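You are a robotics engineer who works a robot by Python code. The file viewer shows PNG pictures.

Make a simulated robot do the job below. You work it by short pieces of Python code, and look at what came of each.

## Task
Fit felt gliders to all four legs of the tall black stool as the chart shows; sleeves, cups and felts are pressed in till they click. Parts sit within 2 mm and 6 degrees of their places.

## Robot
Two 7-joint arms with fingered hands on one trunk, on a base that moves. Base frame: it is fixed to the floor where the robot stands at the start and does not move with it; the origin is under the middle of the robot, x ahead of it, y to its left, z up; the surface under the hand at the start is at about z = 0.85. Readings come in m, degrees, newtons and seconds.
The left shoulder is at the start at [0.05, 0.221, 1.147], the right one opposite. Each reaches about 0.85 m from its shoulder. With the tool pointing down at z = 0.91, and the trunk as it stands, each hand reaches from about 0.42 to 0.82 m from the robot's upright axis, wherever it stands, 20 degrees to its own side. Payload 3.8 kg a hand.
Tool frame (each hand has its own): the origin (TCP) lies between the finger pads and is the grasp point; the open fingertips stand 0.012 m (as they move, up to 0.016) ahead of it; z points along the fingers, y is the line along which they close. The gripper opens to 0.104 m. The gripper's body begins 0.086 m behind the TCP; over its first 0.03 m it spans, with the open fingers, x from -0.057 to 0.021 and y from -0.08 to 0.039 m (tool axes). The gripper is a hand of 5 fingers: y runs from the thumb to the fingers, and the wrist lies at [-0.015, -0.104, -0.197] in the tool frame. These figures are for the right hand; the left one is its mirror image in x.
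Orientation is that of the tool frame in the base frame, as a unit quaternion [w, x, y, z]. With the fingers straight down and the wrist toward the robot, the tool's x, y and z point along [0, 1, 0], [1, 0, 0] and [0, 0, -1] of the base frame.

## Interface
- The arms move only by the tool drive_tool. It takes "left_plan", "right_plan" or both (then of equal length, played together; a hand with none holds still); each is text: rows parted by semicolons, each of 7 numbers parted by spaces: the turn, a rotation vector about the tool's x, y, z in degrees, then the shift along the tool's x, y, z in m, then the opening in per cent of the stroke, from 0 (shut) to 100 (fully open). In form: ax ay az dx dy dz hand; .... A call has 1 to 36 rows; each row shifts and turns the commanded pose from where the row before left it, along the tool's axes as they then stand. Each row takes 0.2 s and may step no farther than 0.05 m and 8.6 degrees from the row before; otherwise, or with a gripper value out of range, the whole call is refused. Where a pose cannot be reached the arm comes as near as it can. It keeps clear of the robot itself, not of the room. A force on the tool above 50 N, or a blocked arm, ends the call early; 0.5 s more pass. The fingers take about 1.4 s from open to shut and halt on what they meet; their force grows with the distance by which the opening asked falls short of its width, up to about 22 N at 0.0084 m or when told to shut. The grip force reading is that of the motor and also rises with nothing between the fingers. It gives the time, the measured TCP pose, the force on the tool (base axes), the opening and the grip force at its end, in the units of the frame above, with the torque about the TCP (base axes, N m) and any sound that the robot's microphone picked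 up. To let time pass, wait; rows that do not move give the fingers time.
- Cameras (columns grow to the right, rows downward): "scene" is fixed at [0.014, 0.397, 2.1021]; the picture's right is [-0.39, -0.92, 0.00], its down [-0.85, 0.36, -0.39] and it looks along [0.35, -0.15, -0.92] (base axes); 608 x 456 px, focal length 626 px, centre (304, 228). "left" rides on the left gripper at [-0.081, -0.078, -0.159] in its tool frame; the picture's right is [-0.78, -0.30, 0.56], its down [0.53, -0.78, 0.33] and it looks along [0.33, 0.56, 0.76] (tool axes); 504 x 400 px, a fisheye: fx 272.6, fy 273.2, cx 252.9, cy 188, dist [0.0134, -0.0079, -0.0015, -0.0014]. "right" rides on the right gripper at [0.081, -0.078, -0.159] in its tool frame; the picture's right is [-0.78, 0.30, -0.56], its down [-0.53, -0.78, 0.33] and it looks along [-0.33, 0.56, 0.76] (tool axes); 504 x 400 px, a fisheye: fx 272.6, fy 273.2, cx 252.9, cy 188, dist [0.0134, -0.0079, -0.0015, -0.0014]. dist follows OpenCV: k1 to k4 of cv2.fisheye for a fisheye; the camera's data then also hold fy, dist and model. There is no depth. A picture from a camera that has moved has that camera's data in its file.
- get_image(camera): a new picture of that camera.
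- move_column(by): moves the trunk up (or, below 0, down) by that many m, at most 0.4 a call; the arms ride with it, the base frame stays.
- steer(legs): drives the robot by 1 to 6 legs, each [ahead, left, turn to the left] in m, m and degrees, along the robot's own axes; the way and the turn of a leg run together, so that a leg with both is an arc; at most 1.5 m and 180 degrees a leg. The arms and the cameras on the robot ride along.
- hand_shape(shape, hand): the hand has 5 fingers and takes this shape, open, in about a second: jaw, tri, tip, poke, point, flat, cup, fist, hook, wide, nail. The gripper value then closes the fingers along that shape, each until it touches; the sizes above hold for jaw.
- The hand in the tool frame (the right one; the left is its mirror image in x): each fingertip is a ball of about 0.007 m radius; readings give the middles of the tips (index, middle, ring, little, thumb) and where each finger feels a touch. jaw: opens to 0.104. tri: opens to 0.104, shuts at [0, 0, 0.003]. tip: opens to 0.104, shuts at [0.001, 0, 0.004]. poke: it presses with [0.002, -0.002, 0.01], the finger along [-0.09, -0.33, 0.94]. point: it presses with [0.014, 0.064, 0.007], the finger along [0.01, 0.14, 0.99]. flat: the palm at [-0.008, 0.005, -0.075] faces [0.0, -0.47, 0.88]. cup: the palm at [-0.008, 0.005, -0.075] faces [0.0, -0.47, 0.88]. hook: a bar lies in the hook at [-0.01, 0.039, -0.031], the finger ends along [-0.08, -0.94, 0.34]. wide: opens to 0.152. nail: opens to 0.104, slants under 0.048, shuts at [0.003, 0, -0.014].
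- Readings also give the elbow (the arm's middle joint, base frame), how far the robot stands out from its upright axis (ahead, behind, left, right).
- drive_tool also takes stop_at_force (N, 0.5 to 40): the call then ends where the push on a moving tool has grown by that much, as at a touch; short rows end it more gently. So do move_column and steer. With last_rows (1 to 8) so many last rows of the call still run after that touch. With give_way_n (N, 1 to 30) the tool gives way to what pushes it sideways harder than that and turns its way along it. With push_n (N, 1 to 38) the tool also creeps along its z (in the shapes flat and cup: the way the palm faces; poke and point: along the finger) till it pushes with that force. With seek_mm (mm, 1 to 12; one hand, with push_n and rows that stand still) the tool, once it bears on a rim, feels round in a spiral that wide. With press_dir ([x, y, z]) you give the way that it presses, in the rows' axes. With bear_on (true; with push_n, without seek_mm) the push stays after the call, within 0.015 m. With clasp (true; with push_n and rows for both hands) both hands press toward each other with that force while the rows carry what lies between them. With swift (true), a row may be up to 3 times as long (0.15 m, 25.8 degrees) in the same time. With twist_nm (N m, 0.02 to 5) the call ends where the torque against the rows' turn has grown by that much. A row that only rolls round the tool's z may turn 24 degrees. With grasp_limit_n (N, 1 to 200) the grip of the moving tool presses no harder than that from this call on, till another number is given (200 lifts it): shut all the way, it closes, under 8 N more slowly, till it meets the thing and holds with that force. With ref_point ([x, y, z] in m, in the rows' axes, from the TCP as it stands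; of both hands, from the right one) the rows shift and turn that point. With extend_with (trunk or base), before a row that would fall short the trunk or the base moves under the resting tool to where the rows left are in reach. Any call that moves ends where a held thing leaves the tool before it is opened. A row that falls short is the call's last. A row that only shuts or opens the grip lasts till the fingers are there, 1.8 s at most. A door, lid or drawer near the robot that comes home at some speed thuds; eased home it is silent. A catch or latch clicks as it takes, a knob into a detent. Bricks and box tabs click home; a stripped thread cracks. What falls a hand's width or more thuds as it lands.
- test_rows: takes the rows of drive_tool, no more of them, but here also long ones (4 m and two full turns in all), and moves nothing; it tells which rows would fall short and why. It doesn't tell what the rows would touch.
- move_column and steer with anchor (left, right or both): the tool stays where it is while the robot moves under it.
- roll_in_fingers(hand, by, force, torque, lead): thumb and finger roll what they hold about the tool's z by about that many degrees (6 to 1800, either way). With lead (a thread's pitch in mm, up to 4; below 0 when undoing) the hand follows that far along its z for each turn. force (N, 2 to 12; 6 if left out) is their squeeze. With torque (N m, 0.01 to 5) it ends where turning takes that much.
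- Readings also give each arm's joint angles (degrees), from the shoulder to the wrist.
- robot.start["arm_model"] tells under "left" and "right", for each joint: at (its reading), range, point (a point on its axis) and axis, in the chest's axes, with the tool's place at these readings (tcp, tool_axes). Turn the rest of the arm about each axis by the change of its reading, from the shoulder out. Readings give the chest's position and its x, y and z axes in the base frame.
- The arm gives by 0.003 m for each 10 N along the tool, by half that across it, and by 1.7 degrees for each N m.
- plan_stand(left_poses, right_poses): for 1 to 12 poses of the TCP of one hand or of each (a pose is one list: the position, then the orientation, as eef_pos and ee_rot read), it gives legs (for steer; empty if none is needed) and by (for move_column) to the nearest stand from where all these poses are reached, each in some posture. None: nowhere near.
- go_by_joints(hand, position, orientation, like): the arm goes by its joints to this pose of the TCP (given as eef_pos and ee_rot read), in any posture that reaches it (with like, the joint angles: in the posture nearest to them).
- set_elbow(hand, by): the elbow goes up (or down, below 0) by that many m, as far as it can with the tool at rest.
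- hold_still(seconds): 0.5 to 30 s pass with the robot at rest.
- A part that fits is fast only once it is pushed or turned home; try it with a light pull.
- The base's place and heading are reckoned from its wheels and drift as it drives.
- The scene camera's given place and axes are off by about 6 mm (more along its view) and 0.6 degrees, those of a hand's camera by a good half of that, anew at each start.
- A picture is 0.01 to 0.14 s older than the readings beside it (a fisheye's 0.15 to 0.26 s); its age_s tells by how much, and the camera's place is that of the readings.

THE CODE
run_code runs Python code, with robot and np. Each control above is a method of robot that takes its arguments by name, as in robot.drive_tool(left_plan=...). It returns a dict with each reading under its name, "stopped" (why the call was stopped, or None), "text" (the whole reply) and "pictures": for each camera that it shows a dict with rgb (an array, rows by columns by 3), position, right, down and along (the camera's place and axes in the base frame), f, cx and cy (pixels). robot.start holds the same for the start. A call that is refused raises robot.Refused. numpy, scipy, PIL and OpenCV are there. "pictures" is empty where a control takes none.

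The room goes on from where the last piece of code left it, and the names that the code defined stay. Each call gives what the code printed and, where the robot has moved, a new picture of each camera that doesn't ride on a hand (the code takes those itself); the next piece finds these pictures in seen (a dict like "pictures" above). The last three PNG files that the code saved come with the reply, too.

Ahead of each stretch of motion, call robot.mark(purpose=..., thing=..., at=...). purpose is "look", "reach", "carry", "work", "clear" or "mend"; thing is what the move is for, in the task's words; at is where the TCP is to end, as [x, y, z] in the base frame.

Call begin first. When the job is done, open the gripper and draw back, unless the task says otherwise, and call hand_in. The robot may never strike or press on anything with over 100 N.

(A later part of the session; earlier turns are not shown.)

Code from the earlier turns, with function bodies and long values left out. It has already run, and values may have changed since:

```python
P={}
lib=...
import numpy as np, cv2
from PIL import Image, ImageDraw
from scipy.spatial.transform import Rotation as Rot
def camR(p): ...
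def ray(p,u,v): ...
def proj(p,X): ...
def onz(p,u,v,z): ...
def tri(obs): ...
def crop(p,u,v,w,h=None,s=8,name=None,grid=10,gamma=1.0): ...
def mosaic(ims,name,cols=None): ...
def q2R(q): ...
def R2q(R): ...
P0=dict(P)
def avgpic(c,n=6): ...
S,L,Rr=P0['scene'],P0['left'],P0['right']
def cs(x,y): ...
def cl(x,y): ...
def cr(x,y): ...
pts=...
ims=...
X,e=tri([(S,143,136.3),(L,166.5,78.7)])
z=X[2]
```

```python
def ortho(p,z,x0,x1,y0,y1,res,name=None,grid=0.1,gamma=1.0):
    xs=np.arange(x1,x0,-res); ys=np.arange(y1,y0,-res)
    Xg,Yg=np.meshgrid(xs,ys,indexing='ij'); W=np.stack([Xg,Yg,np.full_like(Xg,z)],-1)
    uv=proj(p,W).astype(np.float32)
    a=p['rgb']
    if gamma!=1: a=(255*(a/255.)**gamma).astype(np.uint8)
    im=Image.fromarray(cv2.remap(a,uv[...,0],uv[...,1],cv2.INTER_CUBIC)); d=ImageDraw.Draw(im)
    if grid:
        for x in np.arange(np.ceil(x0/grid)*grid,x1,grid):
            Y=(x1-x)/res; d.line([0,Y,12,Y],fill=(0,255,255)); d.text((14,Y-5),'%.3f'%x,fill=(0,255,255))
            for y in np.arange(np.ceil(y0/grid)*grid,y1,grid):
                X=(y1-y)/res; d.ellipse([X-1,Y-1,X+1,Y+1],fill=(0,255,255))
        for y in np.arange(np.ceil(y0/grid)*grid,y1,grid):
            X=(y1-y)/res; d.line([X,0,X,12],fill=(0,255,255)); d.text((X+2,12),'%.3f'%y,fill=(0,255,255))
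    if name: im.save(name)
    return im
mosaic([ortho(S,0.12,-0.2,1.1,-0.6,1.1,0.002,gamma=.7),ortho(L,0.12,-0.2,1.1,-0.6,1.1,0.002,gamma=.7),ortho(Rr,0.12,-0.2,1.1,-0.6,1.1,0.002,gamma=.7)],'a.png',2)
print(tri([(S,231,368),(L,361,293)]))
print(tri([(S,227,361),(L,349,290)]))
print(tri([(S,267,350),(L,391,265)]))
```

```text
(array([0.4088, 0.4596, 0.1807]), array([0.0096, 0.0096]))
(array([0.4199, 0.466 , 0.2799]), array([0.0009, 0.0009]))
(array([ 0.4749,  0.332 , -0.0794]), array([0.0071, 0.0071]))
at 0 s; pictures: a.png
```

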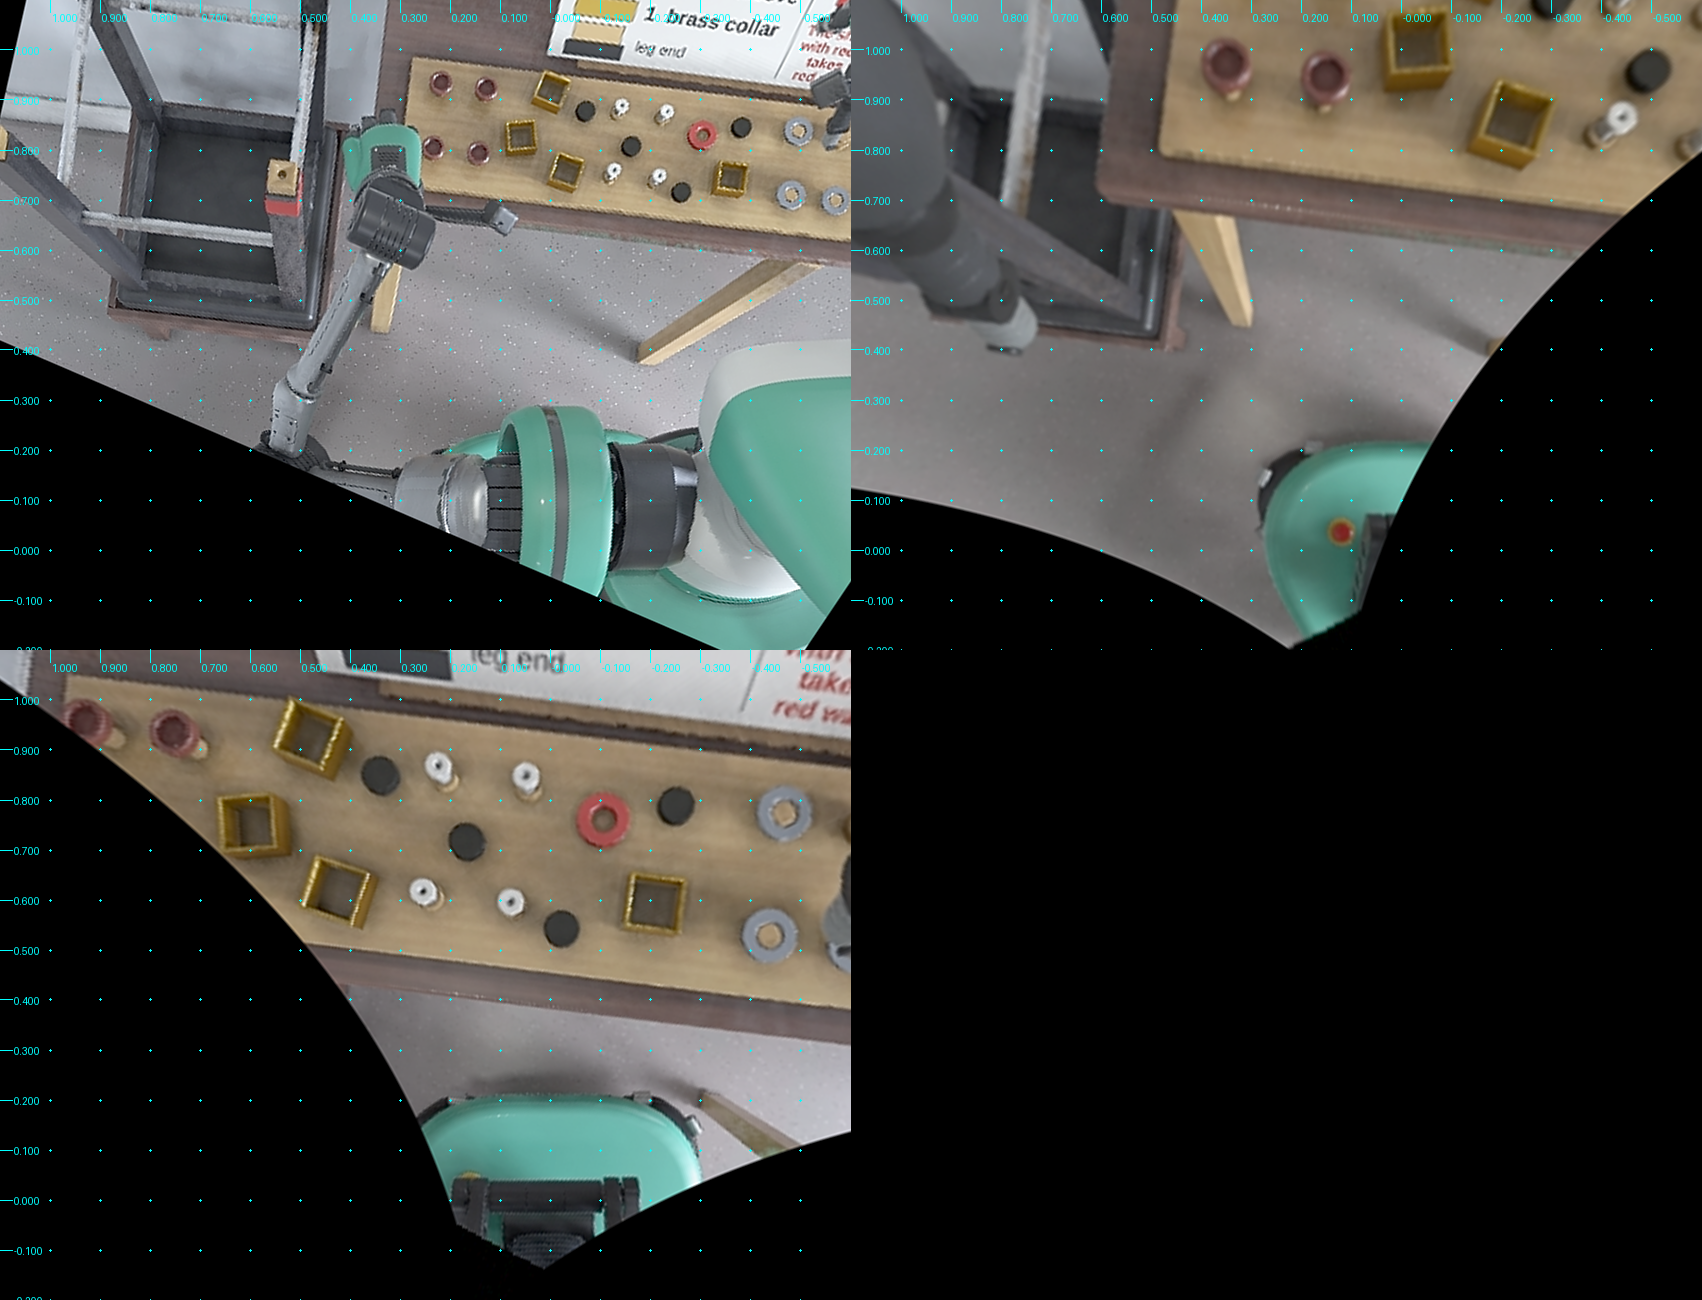

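```python
lib2=r'''
from scipy.optimize import least_squares
AM=robot.start['arm_model']
R0=np.array([[0,1,0],[1,0,0],[0,0,-1.]]).T
def Rz(a):
    a=np.radians(a); return np.array([[np.cos(a),-np.sin(a),0],[np.sin(a),np.cos(a),0],[0,0,1]])
def Rdown(psi): return Rz(psi)@R0
def rodr(ax,t):
    K=np.array([[0,-ax[2],ax[1]],[ax[2],0,-ax[0]],[-ax[1],ax[0],0]]); return np.eye(3)+np.sin(t)*K+(1-np.cos(t))*K@K
def fk(h,q,jac=False):
    m=AM[h]; R=np.eye(3); t=np.zeros(3); pts=[];axs=[]
    for i in range(7):
        ax=np.array(m['axis'][i]); ax=ax/np.linalg.norm(ax); p=np.array(m['point'][i])
        pts.append(R@p+t); axs.append(R@ax)
        Ri=rodr(ax,np.radians(q[i]-m['at'][i])); t=t+R@(p-Ri@p); R=R@Ri
    P=R@np.array(m['tcp'])+t; RR=R@np.array(m['tool_axes']).T
    if jac:
        J=np.array([np.r_[np.cross(a,P-p),a] for a,p in zip(axs,pts)]).T
        return P,RR,np.array(pts),J
    return P,RR,np.array(pts)
def ik(h,P,R,q0,it=60,margin=2):
    lim=np.array(AM[h]['range']); q=np.array(q0,float)
    for _ in range(it):
        p,r,_,J=fk(h,q,True); e=np.r_[P-p,0.2*Rot.from_matrix(R@r.T).as_rotvec()]
        if np.linalg.norm(e)<2e-4: break
        J=J.copy(); J[3:]*=0.2; free=np.ones(7,bool)
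        for _ in range(3):
            Jf=J*free; dq=np.degrees(Jf.T@np.linalg.solve(Jf@Jf.T+2e-4*np.eye(6),e))
            bad=((q<=lim[:,0]+margin+1e-6)&(dq<0))|((q>=lim[:,1]-margin-1e-6)&(dq>0))
            if not bad.any(): break
            free&=~bad
        mx=np.abs(dq).max()
        if mx>20: dq*=20/mx
        q=np.clip(q+dq,lim[:,0]+margin,lim[:,1]-margin)
    return q,np.linalg.norm(e)
'''
open('lib2.py','w').write(lib2); exec(lib2)
CH=np.array(robot.start['chest position']); CR=np.array(robot.start['chest axes']).T
def tochest(P,R,stand):
    B=Rz(stand[2]); p=B.T@(np.array(P)-[stand[0],stand[1],0]); r=B.T@R
    return CR.T@(p-CH),CR.T@r
for h in ['left','right']:
    p,r,pts=fk(h,AM[h]['at']); print(pts@CR.T+CH)
T={'A':[.758,.43,1.03],'B':[.43,.47,1.03],'C':[.47,.80,1.03],'D':[.80,.76,1.03],
'c1':[.58,.28,.89],'c3':[.50,.29,.89],'k1':[.56,.14,.875],'k2':[.51,.18,.875],'k3':[.48,.125,.875],'k4':[.47,-.075,.875],'sl1':[.552,.06,.89],'sl2':[.545,.004,.89],'sl3':[.473,.069,.89],'sl4':[.466,.014,.89],
'red':[.523,-.045,.87],'f1':[.55,.1,.875],'f2':[.508,.044,.875],'f3':[.45,-.015,.875],'f4':[.53,-.09,.875],'w1':[.53,-.16,.875],'w2':[.445,-.155,.875],'w3':[.44,-.207,.875]}
import time
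def feas(h,P,stand,psis=range(-120,121,15)):
    out=[]
    for psi in psis:
        p,r=tochest(P,Rdown(psi),stand); q,e=ik(h,p,r,AM[h]['at'])
        if e<1e-3: out.append(psi)
    return out
t0=time.time()
for stand in [(0.11,0.42,-7),(0.13,0.58,-7)]:
    print(stand)
    for k in ['A','B','C','D','c1','k1','k2','k3','sl1','sl3','f1','f2','red','w1','w2','w3']:
        print(k,'L',feas('left',T[k],stand),'R',feas('right',T[k],stand))
print(time.time()-t0)
```

```text
[[0.0507 0.1516 1.1459]
 [0.0507 0.2206 1.1459]
 [0.0543 0.2928 1.0964]
 [0.088  0.4688 0.9937]
 [0.1671 0.4474 1.0656]
 [0.2942 0.3544 1.2236]
 [0.3272 0.3544 1.1796]]
[[ 0.0507 -0.1525  1.1459]
 [ 0.0507 -0.2216  1.1459]
 [ 0.1166 -0.2788  1.1374]
 [ 0.2882 -0.3935  1.1312]
 [ 0.3373 -0.3111  1.1831]
 [ 0.382  -0.1179  1.2853]
 [ 0.4151 -0.1179  1.2414]]
(0.11, 0.42, -7)
A L [-90, -75, -60, -45, -30, -15, 0, 15, 30, 45, 60, 75] R [-30, -15, 0, 15, 30]
B L [-120, -105, -90, 30, 45, 60, 75, 90, 105] R [-120, -105, -90, -75, -60, -45, -30, -15, 0, 15, 30, 45, 60, 75]
C L [-120, -105, -90, -75, -60, -45, -30, -15, 0, 105, 120] R []
D L [-60, -45, -30, -15, 0, 15, 30, 45, 60, 75, 90] R []
c1 L [-120, -105, -90, -75, -60, -45, -30, -15, 0, 15, 30, 45, 60, 75, 90] R [-120, -105, -90, -75, -60, -45, -30, -15, 0, 15, 30, 45]
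k1 L [-120, -105, -90, -75, -60, -45, -30, -15, 0] R [-120, -105, -90, -75, -60, -45, -30, -15, 0, 15, 30]
k2 L [-120, -105, -90, -75, -60, -45, -30, -15, 0, 15, 30] R [-120, -105, -90, -75, -60, -45, -30, -15, 0, 15, 30]
k3 L [-120, -105, -90, -75, -60, -45, -30, -15] R [-120, -105, -90, -75, -60, -45, -30, -15, 0, 15, 30, 45]
sl1 L [-75, -60] R [-120, -105, -90, -75, -60, -45, -30, -15, 0, 15]
sl3 L [-105, -90, -75, -60, -45] R [-120, -105, -90, -75, -60, -45, -30, -15, 0, 15, 45, 60, 75]
f1 L [-105, -90, -75, -60, -45, -30, -15] R [-120, -105, -90, -75, -60, -45, -30, -15, 0, 15]
f2 L [-75] R [-120, -105, -90, -75, -60, -45, -30, -15, 0, 15, 45, 60]
red L [] R [-120, -105, -90, -75, -60, -45, -30, -15, 0, 30, 45, 60, 75, 90]
w1 L [] R [-120, -105, -90, -75, -60, -45, -30, -15, 15, 30, 45, 60, 75]
w2 L [] R [-120, -105, -90, -75, -60, -45, -30, -15, 15, 30, 45, 60, 75, 90, 105]
w3 L [] R [-120, -105, -90, -75, -60, -45, -30, 15, 30, 45, 60, 75, 90]
(0.13, 0.58, -7)
A L [-75, -60, -45, -30, -15, 0, 15, 30] R [-90, -75, -60, -45, -30, -15, 0, 15]
B L [-120, -105, -90, -75, -60, -45, -30, -15, 0, 15, 30, 45, 60, 75, 90] R [-120, -105, -90, -75, -60, -45]
C L [-120, -105, -90, -75, -60, 90, 105] R [15, 30, 45, 60, 75]
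D L [-90, -75, -60, -45, -30, -15, 0, 15, 30, 45, 60, 75, 90] R []
c1 L [-105, -90, -75, -60, -45, -30, -15] R [-120, -105, -90, -75, -60, -45, -30, -15, 0, 15]
k1 L [] R [-120, -105, -90, -75, -60, -45, -30, -15, 0, 30, 45, 60]
k2 L [] R [-120, -105, -90, -75, -60, -45, -30, -15, 0, 30, 45, 60, 75]
k3 L [] R [-120, -105, -90, -75, -60, -45, -30, -15, 0, 30, 45, 60, 75]
sl1 L [] R [-120, -105, -90, -75, -60, -45, -30, -15, 30, 45, 60, 75, 90]
sl3 L [] R [-120, -105, -90, -75, -60, -45, -30, -15, 15, 30, 45, 60, 75, 90]
f1 L [] R [-120, -105, -90, -75, -60, -45, -30, -15, 0, 30, 45, 60, 75, 90]
f2 L [] R [-120, -105, -90, -75, -60, -45, -30, -15, 15, 30, 45, 60, 75, 90]
red L [] R [-120, -105, -90, -75, -60, -45, -30, 15, 30, 45, 60]
w1 L [] R [-120, -105, -90, -75, -60, -45]
w2 L [] R [-120, -105, -90, -75, -60, -45, 0, 15, 30]
w3 L [] R [-120, -105, -90, -75, -60, -45, 0]
34.22305107116699
at 0 s; pictures: none, as the robot has not moved
```

```python
def pose(P,psi): return [float(v) for v in P]+R2q(Rdown(psi))
for lp in [[pose(T['D'],25),pose(T['C'],60),pose(T['w2'],-60),pose(T['w1'],-55)],
           [pose(T['D'],25),pose(T['C'],60),pose(T['A'],0),pose(T['B'],-60),pose(T['w2'],-60),pose(T['w1'],-55),pose(T['w3'],-60)],
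           [pose(T['D'],25)]]:
    try:
        r=robot.plan_stand(left_poses=lp); print(r['text'])
    except Exception as e: print(e)
# base clearance
def clearance(st):
    # rounded rectangle base outline
    pts=[]
    for a in np.linspace(0,90,10):
        for sx in (1,-1):
            pts.append([0.11+0.14*np.cos(np.radians(a)),sx*(0.17+0.14*np.sin(np.radians(a))),0])
    pts+= [[.25,y,0] for y in np.linspace(-.17,.17,12)]
    W=np.array(pts)@Rz(st[2]).T+[st[0],st[1],0]
    obs=[[0.395+0.045*t,0.45+0.41*t] for t in np.linspace(0,1,30)]+[[0.40,0.33],[0.345,-0.17]]
    return min(np.linalg.norm(W[:,:2]-o,axis=1).min() for o in np.array(obs))
def best(h,P,st):
    sh=Rz(st[2])@np.array([.0507,.2206 if h=='left' else -.2216,0])+[st[0],st[1],0]
    d=np.array(P)-sh; a=np.degrees(np.arctan2(d[1],d[0]))
    return round(float(np.hypot(*d[:2])),3),feas(h,P,st,[int(round(a/5)*5+x) for x in (-90,-60,-30,-15,0,15,30,60,90)])
for st in [(0.12,0.22,-7),(0.11,0.24,-15),(0.10,0.25,-22),(0.12,0.20,-15)]:
    print(st,clearance(st))
    for k in ['A','B','C','D','w1','w2','w3']: print('  ',k,'L',best('left',T[k],st),'R',best('right',T[k],st) if k in 'AB' else '')
```

```text
legs: [[0.15, 0.15, 0.0], [0.0, 0.0, -15.0]]
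by: 0.0
legs: [[0.15, 0.15, 0.0], [0.0, 0.0, -15.0]]
by: 0.0
legs: [[0.075, 0.45, 0.0], [0.0, 0.0, -30.0]]
by: 0.0
(0.12, 0.22, -7) 0.015106537024413877
   A L (0.561, [-90, -60, -30, -15, 0, 15, 30, 60, 90]) R (0.754, [])
   B L (0.236, [-80, 100]) R (0.556, [30, 45, 60, 75])
   C L (0.457, [-35, -5, 25, 40, 55, 70, 85]) R 
   D L (0.686, [0, 15, 30, 45, 60]) R 
   w1 L (0.68, []) R 
   w2 L (0.638, [-95, -80, -65]) R 
   w3 L (0.684, []) R 
(0.11, 0.24, -15) 0.010522551313464617
   A L (0.542, [-90, -60, -30, -15, 0, 15, 30, 60, 90]) R (0.778, [])
   B L (0.216, [-80]) R (0.563, [40, 55, 70])
   C L (0.441, [-35, -5, 25, 40, 55, 70, 85]) R 
   D L (0.666, [0, 15, 30, 45, 60, 90]) R 
   w1 L (0.677, [-90, -75, -60, -45]) R 
   w2 L (0.637, [-100, -85, -70, -55, -40]) R 
   w3 L (0.685, []) R 
(0.1, 0.25, -22) 0.007760395123475789
   A L (0.528, [-90, -60, -30, -15, 0, 15, 30, 60, 90]) R (0.803, [])
   B L (0.203, []) R (0.576, [50, 65])
   C L (0.437, [-35, -5, 25, 40, 55, 70, 85]) R 
   D L (0.656, [0, 15, 30, 45, 60, 90]) R 
   w1 L (0.667, [-95, -80, -65, -50, -35]) R 
   w2 L (0.629, [-130, -100, -85, -70, -55, -40]) R 
   w3 L (0.676, [-100, -85, -70]) R 
(0.12, 0.2, -15) 0.011672014827462003
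   A L (0.533, [-85, -55, -25, -10, 5, 20, 35, 65, 95]) R (0.792, [])
   B L (0.216, [-70]) R (0.59, [70])
   C L (0.469, [-30, 0, 30, 45, 60, 75, 90]) R 
   D L (0.678, [0, 15, 30, 45, 60, 90]) R 
   w1 L (0.637, [-120, -90, -75, -60, -45, -30]) R 
   w2 L (0.597, [-130, -100, -85, -70, -55, -40]) R 
   w3 L (0.644, [-100, -85, -70, -55]) R
at 0 s; pictures: scene
```

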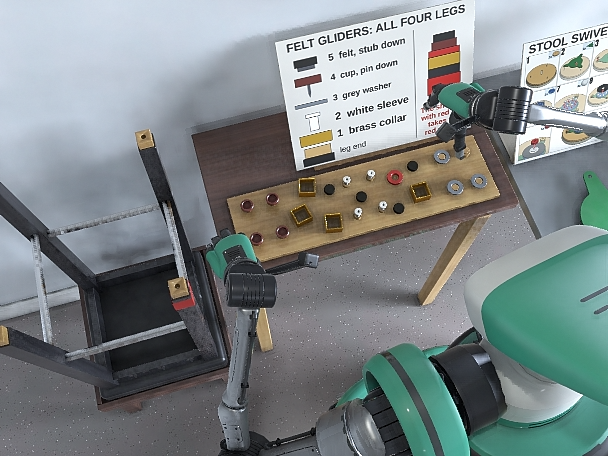

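```python
ortho(Rr,0.875,0.39,0.62,-0.25,0.20,0.0003,name='a.png',grid=0.02)
ortho(L,0.875,0.42,0.64,-0.05,0.34,0.0003,name='b.png',grid=0.02)
crop(S,360,85,190,180,s=7,name='c.png')
r=robot.test_rows(right_plan='0 0 0 -0.30 -0.2 0 100'); print(r['text'])
```

```text
every row is in reach
right fingertips at the last pose, as now bent (base frame): [[0.344, -0.396, 1.086], [0.345, -0.413, 1.085], [0.345, -0.43, 1.089], [0.343, -0.445, 1.108], [0.227, -0.402, 1.087]]
at 0 s; pictures: scene, a.png, b.png, c.png
```

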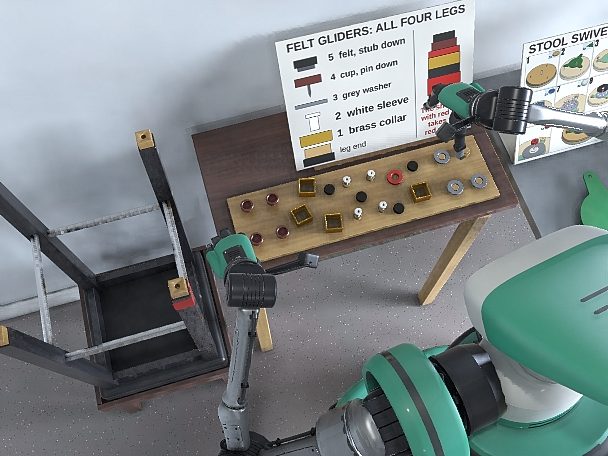

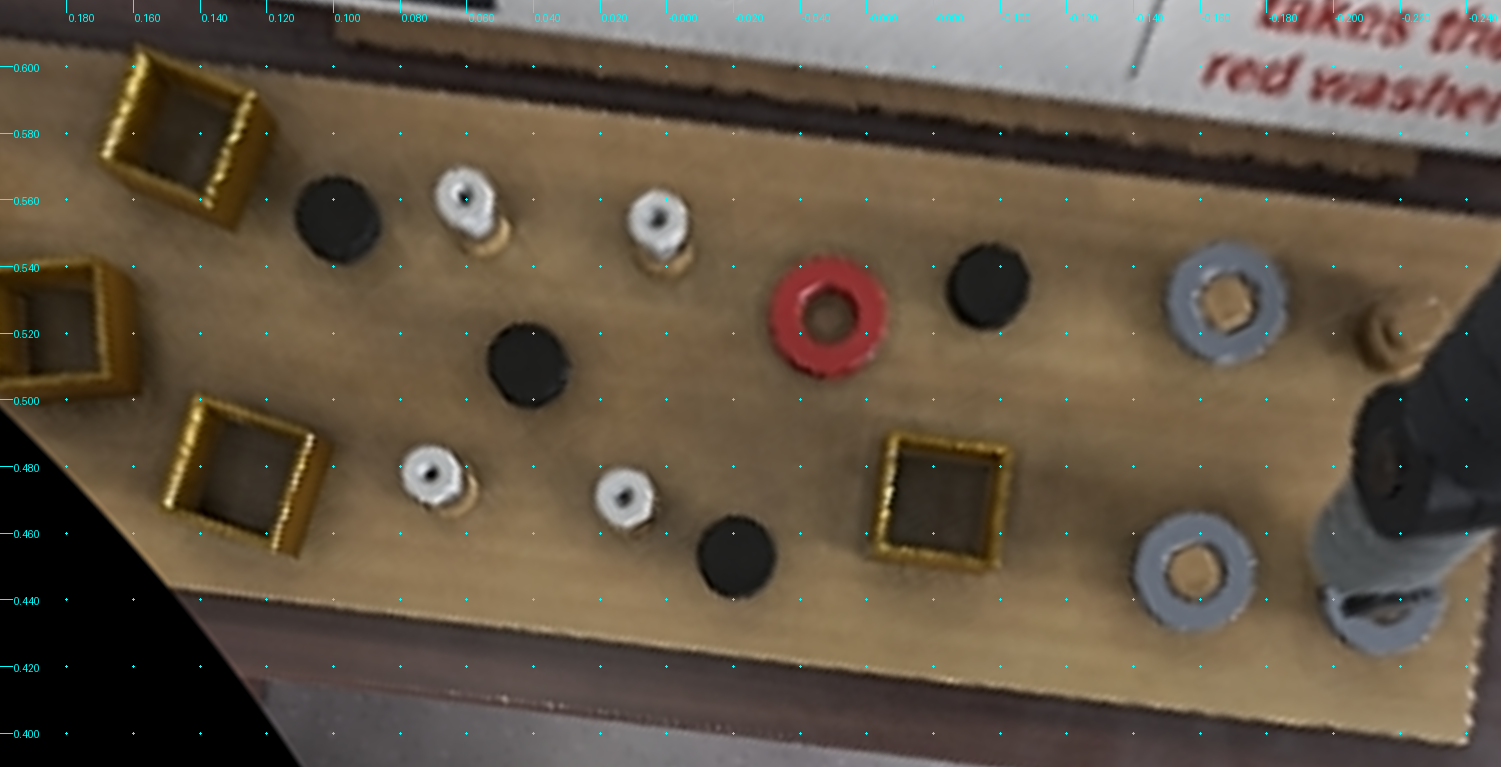

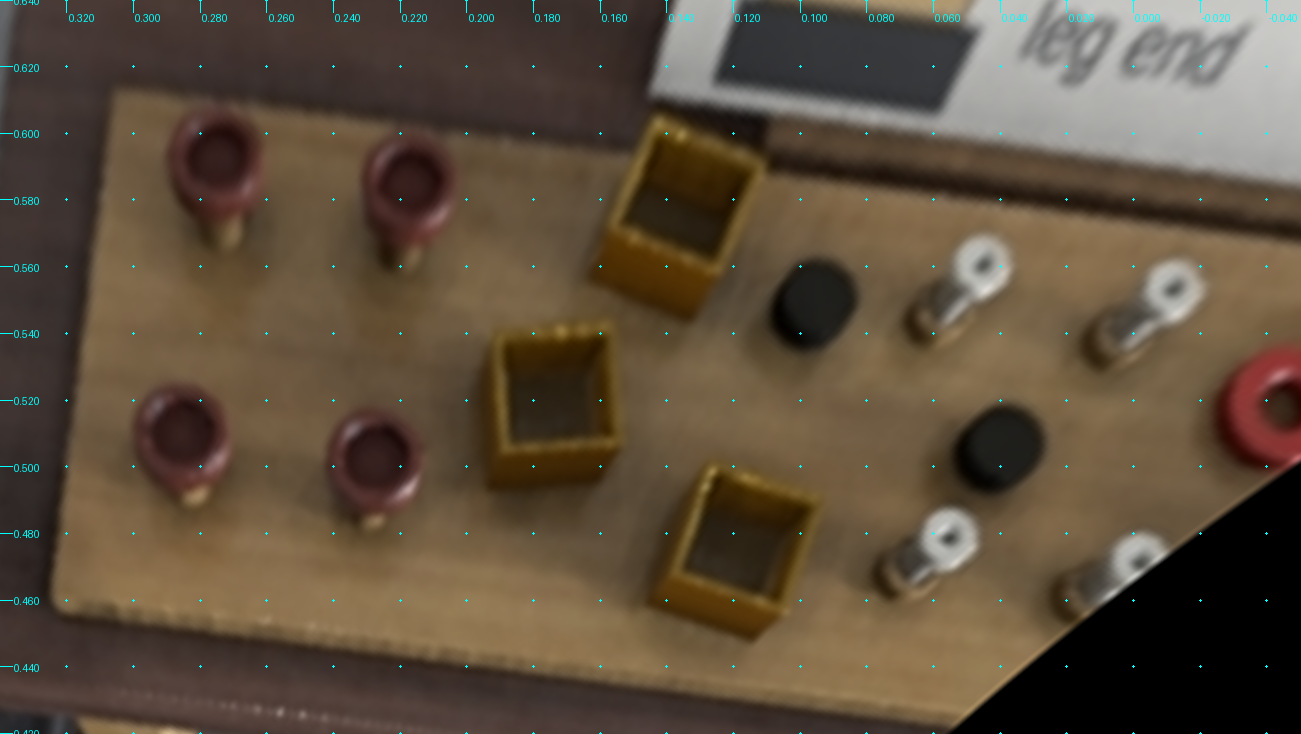

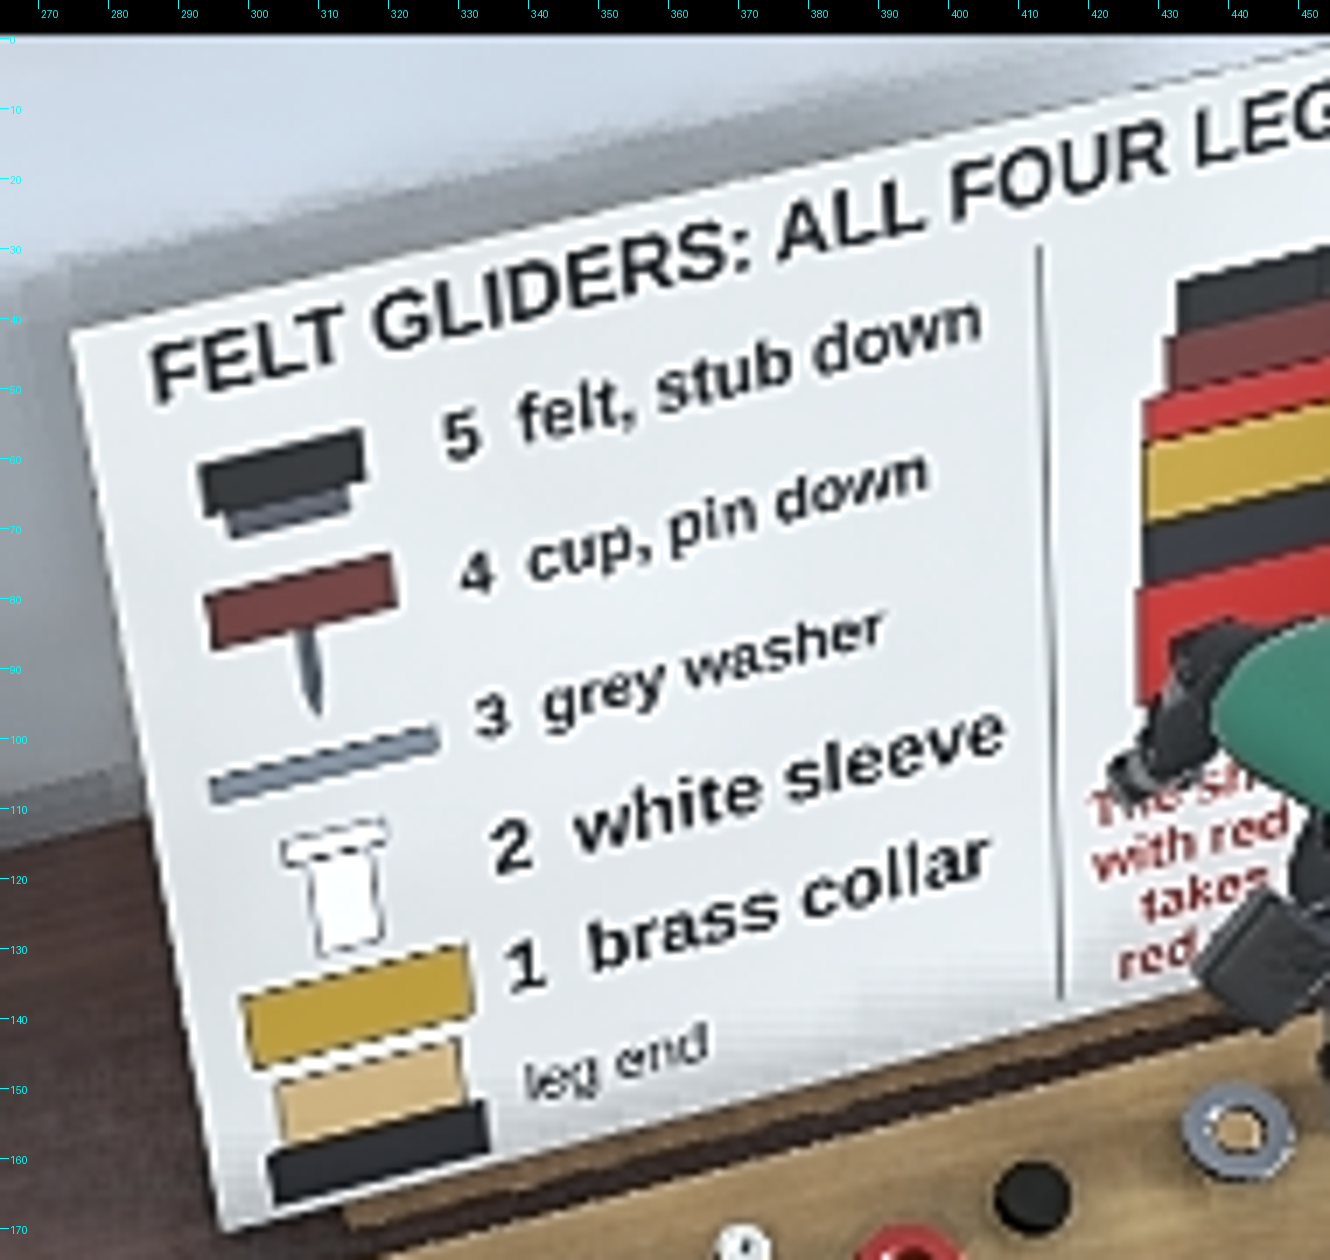

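```python
lib3=r'''
import pickle, json
ST={'r':robot.start}
LOG=[]
def upd(r):
    ST['r']=r; LOG.append({k:v for k,v in r.items() if k not in('pictures',)}); return r
def tcp(h='left'):
    r=ST['r']; return np.array(r[h+'_eef_pos'],float),q2R(r[h+'_ee_rot'])
def psi_of(R): return float(np.degrees(np.arctan2(R[1,1],R[0,1])))
def show(r=None,h='left',tips=False):
    r=r or ST['r']; P=np.array(r[h+'_eef_pos']); R=q2R(r[h+'_ee_rot'])
    print('t %.1f'%r['time_s'],'P',P,'psi %.2f'%psi_of(R),'z',R[:2,2].round(4),'F',r[h+'_ft_force'],'T',r[h+'_torque'],'w',r[h+'_width'],'g',r[h+'_finger_force'],'stop',r['stopped'])
    print('    q',r[h+'_joint angles'],'elb',r[h+'_elbow'])
    known=('stopped','text','time_s','pictures','trunk travel left (down, up)','robot x, y, heading','stands out','chest position','chest axes','arm_model')
    for k,v in r.items():
        if k in known: continue
        if k.startswith(('left_','right_')) and k.split('_',1)[1] in('eef_pos','ee_rot','ft_force','torque','width','finger_force','shape','fingertips','joint angles','elbow'): continue
        print('    ',k,v)
    last=r['text'].strip().split('\n')
    for l in last:
        if l.split(':')[0] not in r: print('    >',l)
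    if tips: print('    tips',r[h+'_fingertips'])
'''
open('lib3.py','w').write(lib3); exec(lib3)
robot.mark(purpose='reach',thing='brass collar',at=[0.469,-0.082,0.877])
r=upd(robot.move_column(by=0.12)); print(r['text'])
r=upd(robot.hand_shape(shape='tri',hand='left')); show(tips=True)
```

```text
time_s: 2.0
left_eef_pos: [0.398, 0.3408, 1.1456]
left_ee_rot: [-0.001, 0.707, 0.707, -0.002]
left_ft_force: [-0.6, -0.2, 0.2]
left_torque: [-0.03, -0.02, 0.0]
left_width: 0.1036
left_finger_force: 0.1
left_shape: jaw
left_fingertips: [[-0.0059, 0.0576, 0.0035], [0.0104, 0.0586, 0.0043], [0.0278, 0.06, -0.001], [0.0433, 0.0563, -0.0195], [-0.0001, -0.0588, 0.0017]]
left_joint angles: [11.5, 56.9, 18.1, 130.8, 59.6, -99.4, 25.2]
left_elbow: [0.0731, 0.4704, 1.1289]
right_eef_pos: [0.4864, -0.1024, 1.2074]
right_ee_rot: [-0.001, 0.706, 0.708, -0.001]
right_ft_force: [0.2, -0.2, 0.6]
right_torque: [0.0, -0.02, 0.01]
right_width: 0.1035
right_finger_force: 0.1
right_shape: jaw
right_fingertips: [[0.0056, 0.0574, 0.0033], [-0.011, 0.0587, 0.0038], [-0.0277, 0.0594, 0.0], [-0.043, 0.0573, -0.0188], [-0.0001, -0.0587, 0.0019]]
right_joint angles: [92.0, 42.1, -67.7, 111.5, -116.2, 95.7, -117.4]
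right_elbow: [0.2552, -0.3954, 1.2857]
trunk travel left (down, up): [-0.345, 0.111]
robot x, y, heading: [-0.0009, 0.0025, 0.1]
stands out: [0.562, 0.316, 0.549, 0.468]
chest position: [-0.0205, -0.0003, 1.2747]
chest axes: [[0.9994, 0.0, -0.0337], [0.0, 1.0, -0.0001], [0.0337, 0.0001, 0.9994]]
t 2.9 P [0.3979 0.3409 1.1454] psi 0.00 z [-0.0042  0.0014] F [0.8, 0.3, -0.2] T [0.04, 0.0, 0.03] w 0.1019 g 0.1 stop None
    q [11.7, 57.0, 18.1, 130.9, 59.6, -99.5, 25.3] elb [0.0719, 0.4729, 1.1283]
    tips [[-0.0088, 0.0582, 0.003], [0.009, 0.0594, 0.0039], [0.0253, -0.0066, -0.0528], [0.0361, -0.0094, -0.0564], [-0.0001, -0.0602, 0.002]]
at 3 s; pictures: scene
```

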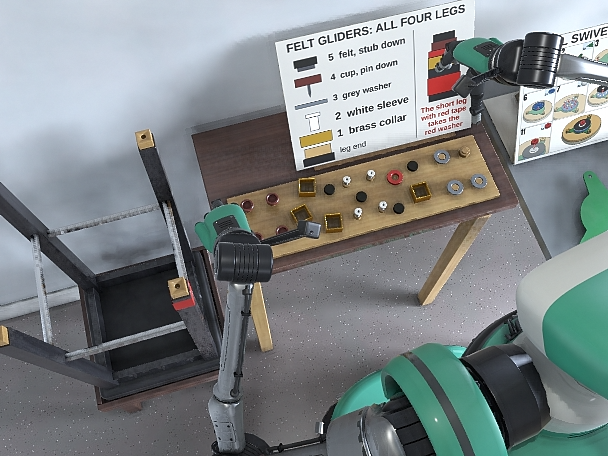

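```python
lib4=r'''
from scipy.spatial.transform import Slerp
VIEWS=[]
def look(c='left',n=6,tag=''):
    ps=[]
    for _ in range(n):
        r=robot.get_image(camera=c); ps.append(r['pictures'][c])
    p=dict(ps[-1]); p['rgb']=np.mean([q['rgb'].astype(float) for q in ps],0).round().astype(np.uint8)
    p['cam']=c; p['tag']=tag; p['stand']=ST.get('stand',0)
    rr=r if 'left_eef_pos' in r else ST['r']
    if c!='scene':
        p['P']=np.array(rr[c+'_eef_pos'],float); p['R']=q2R(rr[c+'_ee_rot']); p['tips']=np.array(rr[c+'_fingertips']); p['w']=rr[c+'_width']
    p['id']=len(VIEWS); VIEWS.append(p); return p
def rows_from(poses,start):
    P,R=start; out=[]
    for Pn,Rn,g in poses:
        d=R.T@(Pn-P); w=np.degrees(Rot.from_matrix(R.T@Rn).as_rotvec())
        out.append('%.3f %.3f %.3f %.5f %.5f %.5f %.1f'%(*w,*d,g)); P,R=Pn,Rn
    return '; '.join(out)
def chaikin(pts,rad):
    out=[pts[0]]
    for i in range(1,len(pts)-1):
        a,b,c=pts[i-1],pts[i],pts[i+1]; la=np.linalg.norm(b-a); lc=np.linalg.norm(c-b)
        r=rad[i-1] if hasattr(rad,'__len__') else rad
        ra=min(r,la*(0.5 if i>1 else 0.75)); rc=min(r,lc*(0.5 if i<len(pts)-2 else 0.75))
        p0=b+(a-b)*ra/la; p2=b+(c-b)*rc/lc
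        for t in np.linspace(0,1,12): out.append((1-t)**2*p0+2*t*(1-t)*b+t*t*p2)
    out.append(pts[-1]); return np.array(out)
def smooth(t): t=np.clip(t,0,1); return t*t*(3-2*t)
def plan(way,R1,g1,start=None,g0=None,h='left',rad=0.06,v=0.042,turn=(0.0,1.0),grip=(0.0,1.0),n=None,nmin=2,vr=7.5):
    """smooth path through way points; turn and opening are spread over the given shares of the way"""
    P0,Ra=start or tcp(h)
    if g0 is None: g0=ST.get('g_'+h,100)
    C=chaikin([P0]+[np.array(w,float) for w in way],rad)
    s=np.r_[0,np.cumsum(np.linalg.norm(np.diff(C,axis=0),axis=1))]; Ltot=max(s[-1],1e-9)
    w=Rot.from_matrix(Ra.T@R1).as_rotvec()
    def gen(N):
        k=np.arange(1,N+1); vel=np.minimum(1,np.minimum(k,N+1-k)/3.0); u=np.cumsum(vel)/vel.sum(); out=[]
        for ui in u:
            P=np.array([np.interp(ui*Ltot,s,C[:,j]) for j in range(3)])
            a=np.clip((ui-turn[0])/(turn[1]-turn[0]),0,1); a=0.6*a+0.4*smooth(a)
            b=np.clip((ui-grip[0])/(grip[1]-grip[0]),0,1)
            out.append((P,Ra@Rot.from_rotvec(w*a).as_matrix(),g0+(g1-g0)*b))
        return out
    if n: return gen(n)
    for N in range(nmin,80):
        o=gen(N); Ps=np.array([P0]+[x[0] for x in o]); Rs=[Ra]+[x[1] for x in o]
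        dr=max(np.degrees(Rot.from_matrix(Rs[i].T@Rs[i+1]).magnitude()) for i in range(N))
        if np.linalg.norm(np.diff(Ps,axis=0),axis=1).max()<=v and dr<=vr: return o
    raise Exception('too long')
def run(poses,h='left',quiet=False,**kw):
    r=upd(robot.drive_tool(**{h+'_plan':rows_from(poses,tcp(h))},**kw)); ST['g_'+h]=poses[-1][2]
    if not quiet: show(h=h)
    return r
def test(poses,h='left'):
    return robot.test_rows(**{h+'_plan':rows_from(poses,tcp(h))})['text']
def pct(w): return float(np.clip(w/0.104*100,0,100))
'''
open('lib4.py','w').write(lib4); exec(lib4)
for c in ['scene','left','right']:
    p=P0[c]; p['cam']=c; p['tag']='start'; p['stand']=0; p['id']=len(VIEWS)
    if c!='scene': p['P']=np.array(robot.start[c+'_eef_pos']); p['R']=q2R(robot.start[c+'_ee_rot']); p['tips']=np.array(robot.start[c+'_fingertips'])
    VIEWS.append(p)
r=robot.get_image(camera='left'); print(r.keys())
l1=look('left',8,'raised'); r1=look('right',8,'raised'); s1=look('scene',4,'raised')
for p in (VIEWS[1],l1,VIEWS[2],r1):
    print(p['R'].T@(p['position']-p['P']), (p['R'].T@camR(p)).T.round(4).tolist())
Image.fromarray(l1['rgb']).resize((1512,1200),Image.BICUBIC).save('a.png')
Image.fromarray(r1['rgb']).resize((1512,1200),Image.BICUBIC).save('b.png')
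pl=plan([[0.44,0.05,1.08],[0.469,-0.082,0.94]],Rdown(-6),pct(0.052),rad=0.12)
pr=plan([[0.27,-0.42,1.17]],Rdown(-25),100,h='right',n=len(pl))
print(len(pl)); print(robot.test_rows(left_plan=rows_from(pl,tcp()),right_plan=rows_from(pr,tcp('right')))['text'])
```

```text
dict_keys(['stopped', 'text', 'taken', 'pictures'])
[-0.0798 -0.0786 -0.1578] [[-0.7763, -0.2948, 0.5572], [0.5343, -0.7767, 0.3335], [0.3345, 0.5566, 0.7605]]
[-0.0816 -0.0788 -0.1598] [[-0.7776, -0.2972, 0.5541], [0.535, -0.7756, 0.3348], [0.3303, 0.5568, 0.7621]]
[ 0.0827 -0.0777 -0.1576] [[-0.7761, 0.2956, -0.5571], [-0.5346, -0.777, 0.3324], [-0.3346, 0.5558, 0.761]]
[ 0.0812 -0.0782 -0.1585] [[-0.7751, 0.2945, -0.559], [-0.5347, -0.777, 0.3321], [-0.3366, 0.5563, 0.7598]]
14
right hand would fall short: row 10, 11, 13 (row 10: joint 4 at its end (1 is at the shoulder); short by 0.011 m and 1.0 degrees; the last pose is in reach with the trunk moved by -0.05 m; with extend_with the robot looks for a place from which the rows are in reach)
left fingertips at the last pose, as now bent (base frame): [[0.527, -0.097, 0.94], [0.53, -0.081, 0.939], [0.465, -0.058, 0.996], [0.465, -0.046, 1.0], [0.412, -0.077, 0.941]]
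right fingertips at the last pose, as now bent (base frame): [[0.324, -0.439, 1.168], [0.318, -0.455, 1.167], [0.311, -0.47, 1.171], [0.302, -0.483, 1.19], [0.216, -0.394, 1.169]]
at 3 s; pictures: scene, a.png, b.png
```

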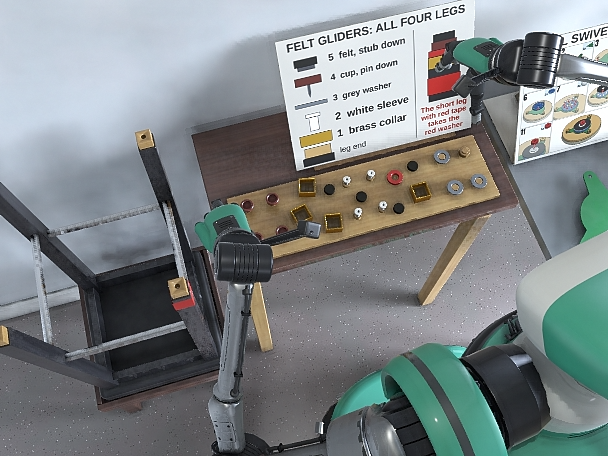

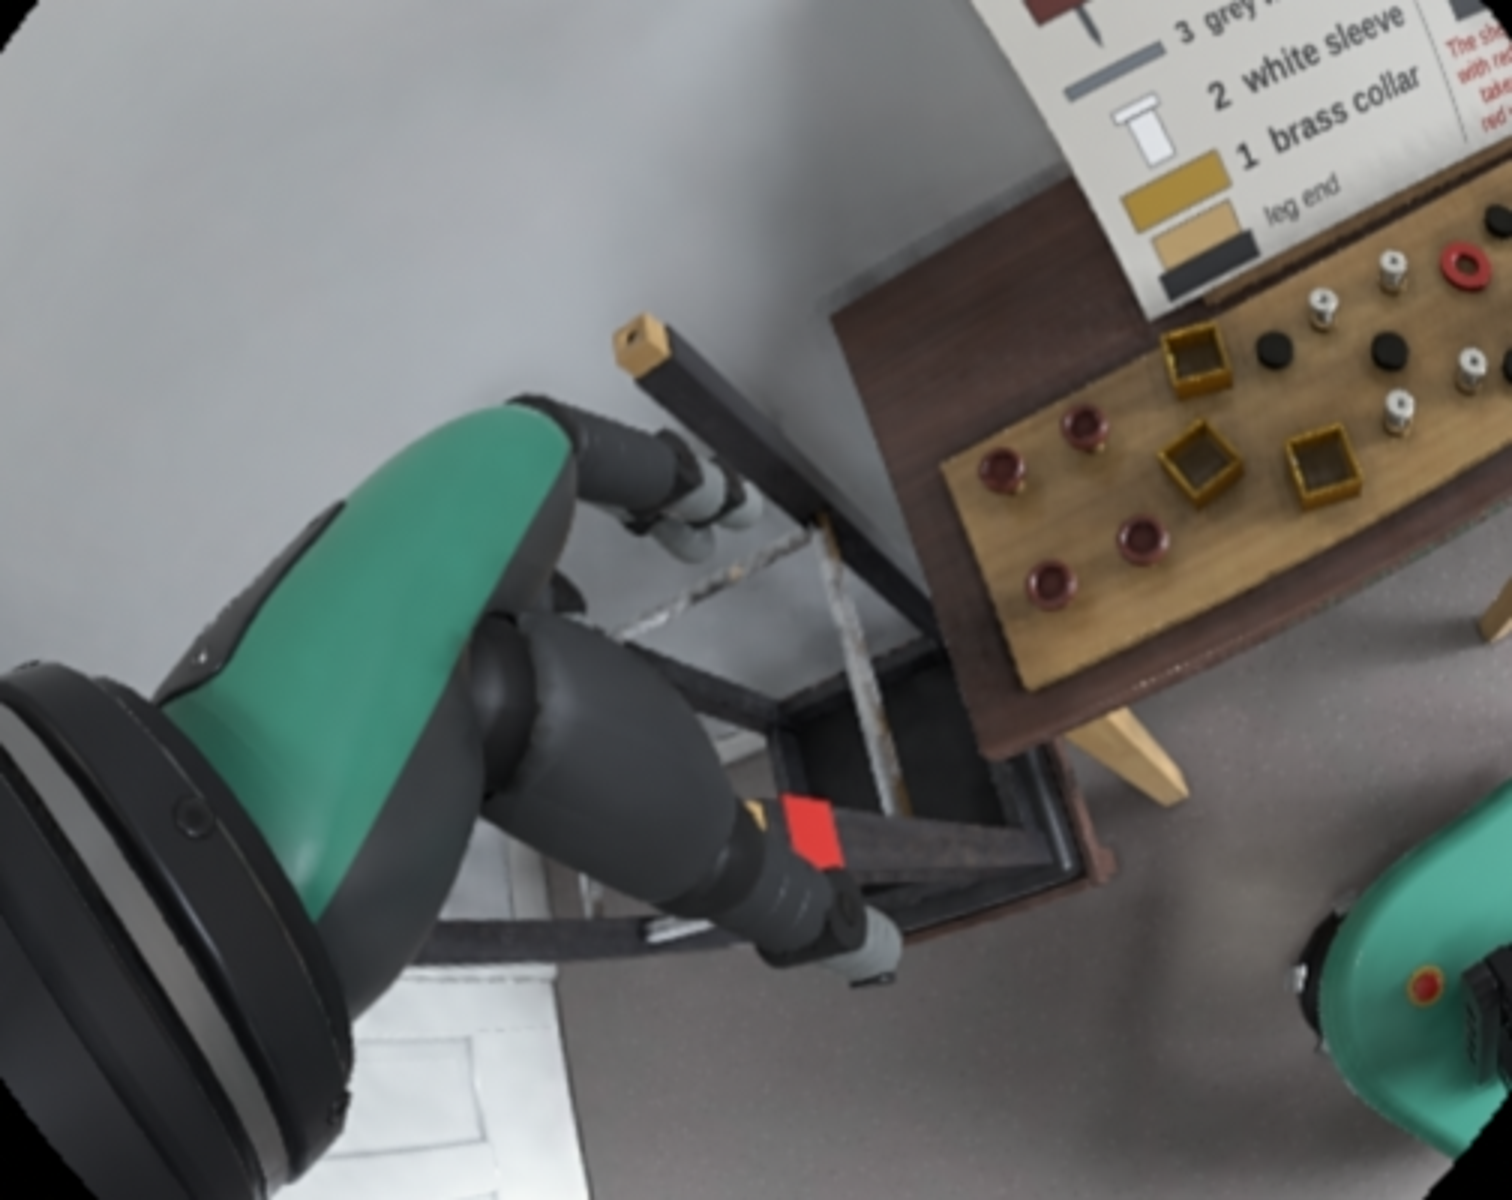

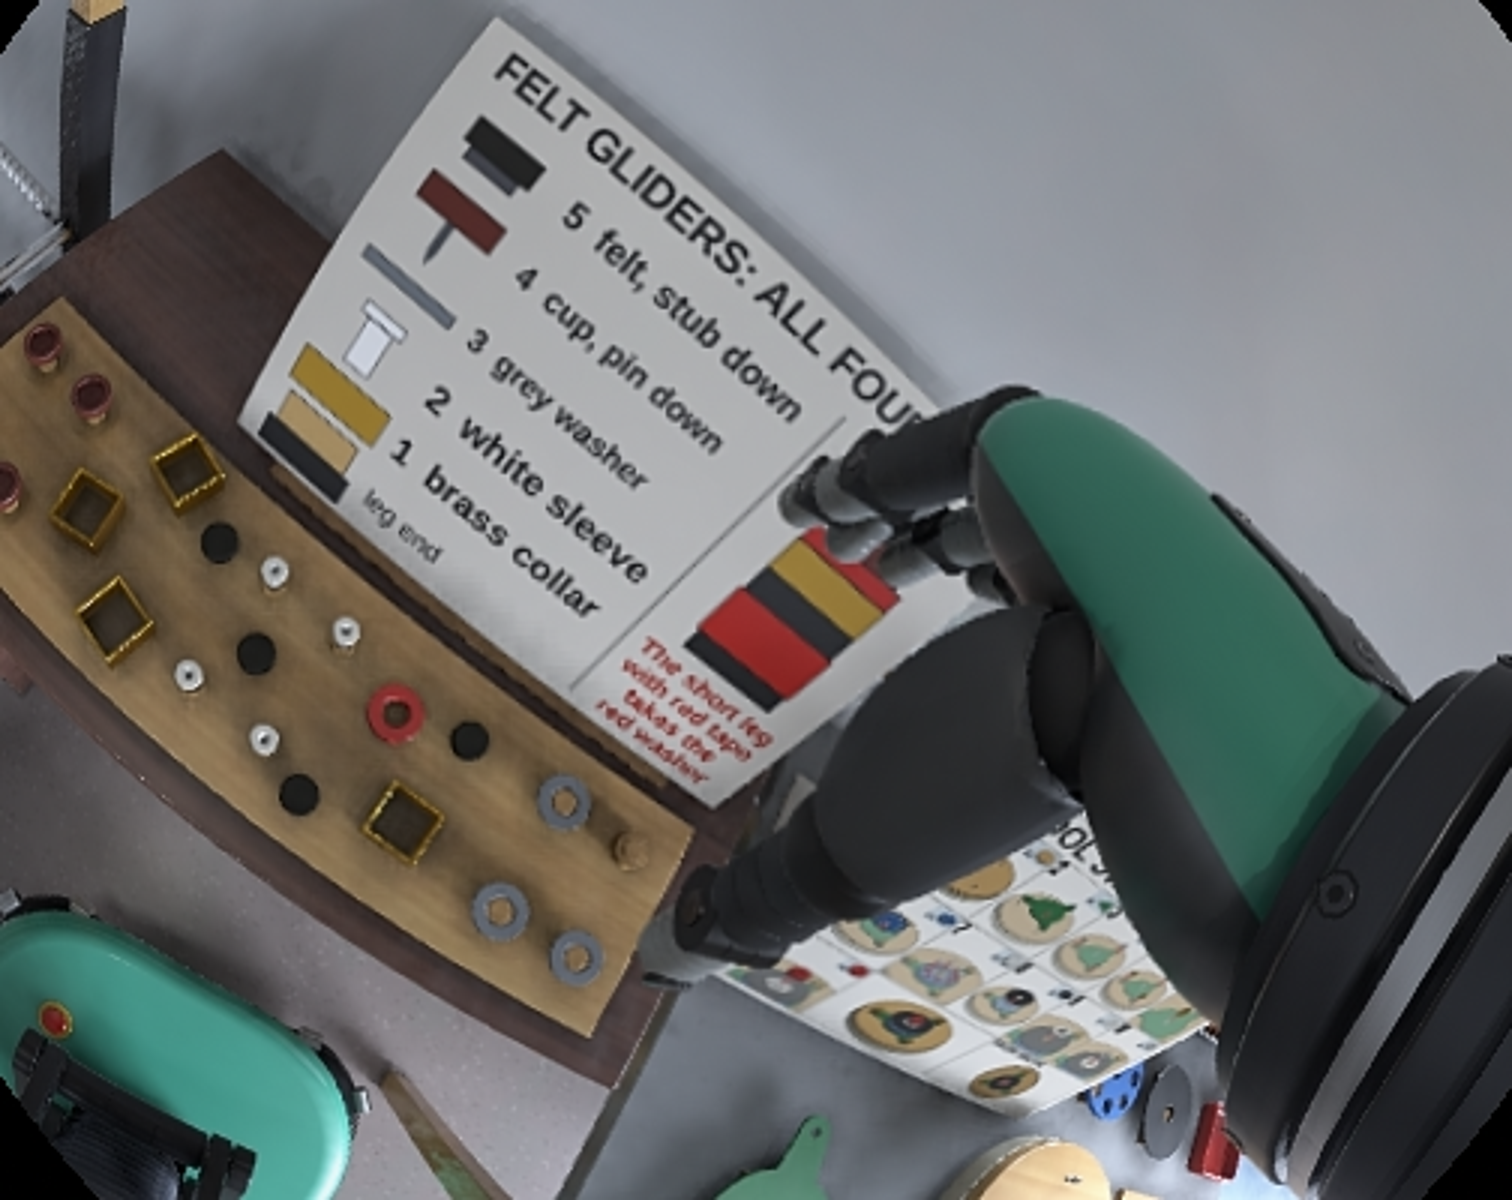

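```python
print(tri([(S,515.5,164),(Rr,268,328)]), onz(S,524,43,1.0))
pl=plan([[0.43,0.03,1.07],[0.467,-0.082,0.945]],Rdown(-6),pct(0.054),rad=0.12,n=16)
pr=plan([[0.33,-0.48,1.20]],Rdown(-30),100,h='right',n=11); pr=pr+[pr[-1]]*5
t=robot.test_rows(left_plan=rows_from(pl,tcp()),right_plan=rows_from(pr,tcp('right')))['text']; print(t)
if t.startswith('every'):
    robot.mark(purpose='reach',thing='brass collar',at=[0.469,-0.082,0.877])
    r=upd(robot.drive_tool(left_plan=rows_from(pl,tcp()),right_plan=rows_from(pr,tcp('right')))); ST['g_left']=pl[-1][2]
    show(tips=True); show(h='right'); print(r['chest position'],r['robot x, y, heading'])
    p=look('left',8,'pre k4'); print(p['R'].T@(p['position']-p['P']))
    Image.fromarray(p['rgb']).resize((1512,1200),Image.BICUBIC).save('a.png')
```

```text
(array([ 0.4715, -0.344 ,  0.8032]), array([0.006, 0.006])) [ 0.6497 -0.3974  1.    ]
every row is in reach
left fingertips at the last pose, as now bent (base frame): [[0.525, -0.097, 0.945], [0.528, -0.081, 0.944], [0.463, -0.058, 1.001], [0.463, -0.046, 1.005], [0.41, -0.077, 0.946]]
right fingertips at the last pose, as now bent (base frame): [[0.382, -0.504, 1.198], [0.374, -0.519, 1.197], [0.366, -0.534, 1.201], [0.356, -0.546, 1.22], [0.278, -0.45, 1.199]]
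t 6.6 P [ 0.4702 -0.0837  0.9485] psi -6.08 z [0.0043 0.0012] F [-0.4, 0.5, 0.1] T [-0.03, 0.02, -0.03] w 0.0536 g 0.1 stop None
    q [45.9, 7.7, -63.4, 95.0, 11.1, -88.0, 58.6] elb [0.2309, 0.2362, 1.0728]
     left joints allow a turn about the tool's z of [140.0, -50.0]
     right joints allow a turn about the tool's z of [50.0, -20.0]
    tips [[-0.009, 0.0351, 0.0037], [0.0087, 0.0325, 0.004], [0.0252, -0.0073, -0.0547], [0.0375, -0.0079, -0.0621], [-0.0005, -0.0341, 0.0032]]
t 6.6 P [ 0.3282 -0.4802  1.1995] psi -30.35 z [0.0017 0.001 ] F [0.2, 1.1, -0.4] T [0.02, 0.0, -0.01] w 0.1035 g 0.0 stop None
    q [87.9, 114.6, -63.2, 127.6, -100.2, 80.4, -135.7] elb [-0.0773, -0.4964, 1.2949]
     left joints allow a turn about the tool's z of [140.0, -50.0]
     right joints allow a turn about the tool's z of [50.0, -20.0]
[-0.0213, -0.0005, 1.2745] [-0.0008, 0.0025, 0.1]
[-0.0811 -0.0787 -0.1559]
at 7 s; pictures: scene, a.png
```

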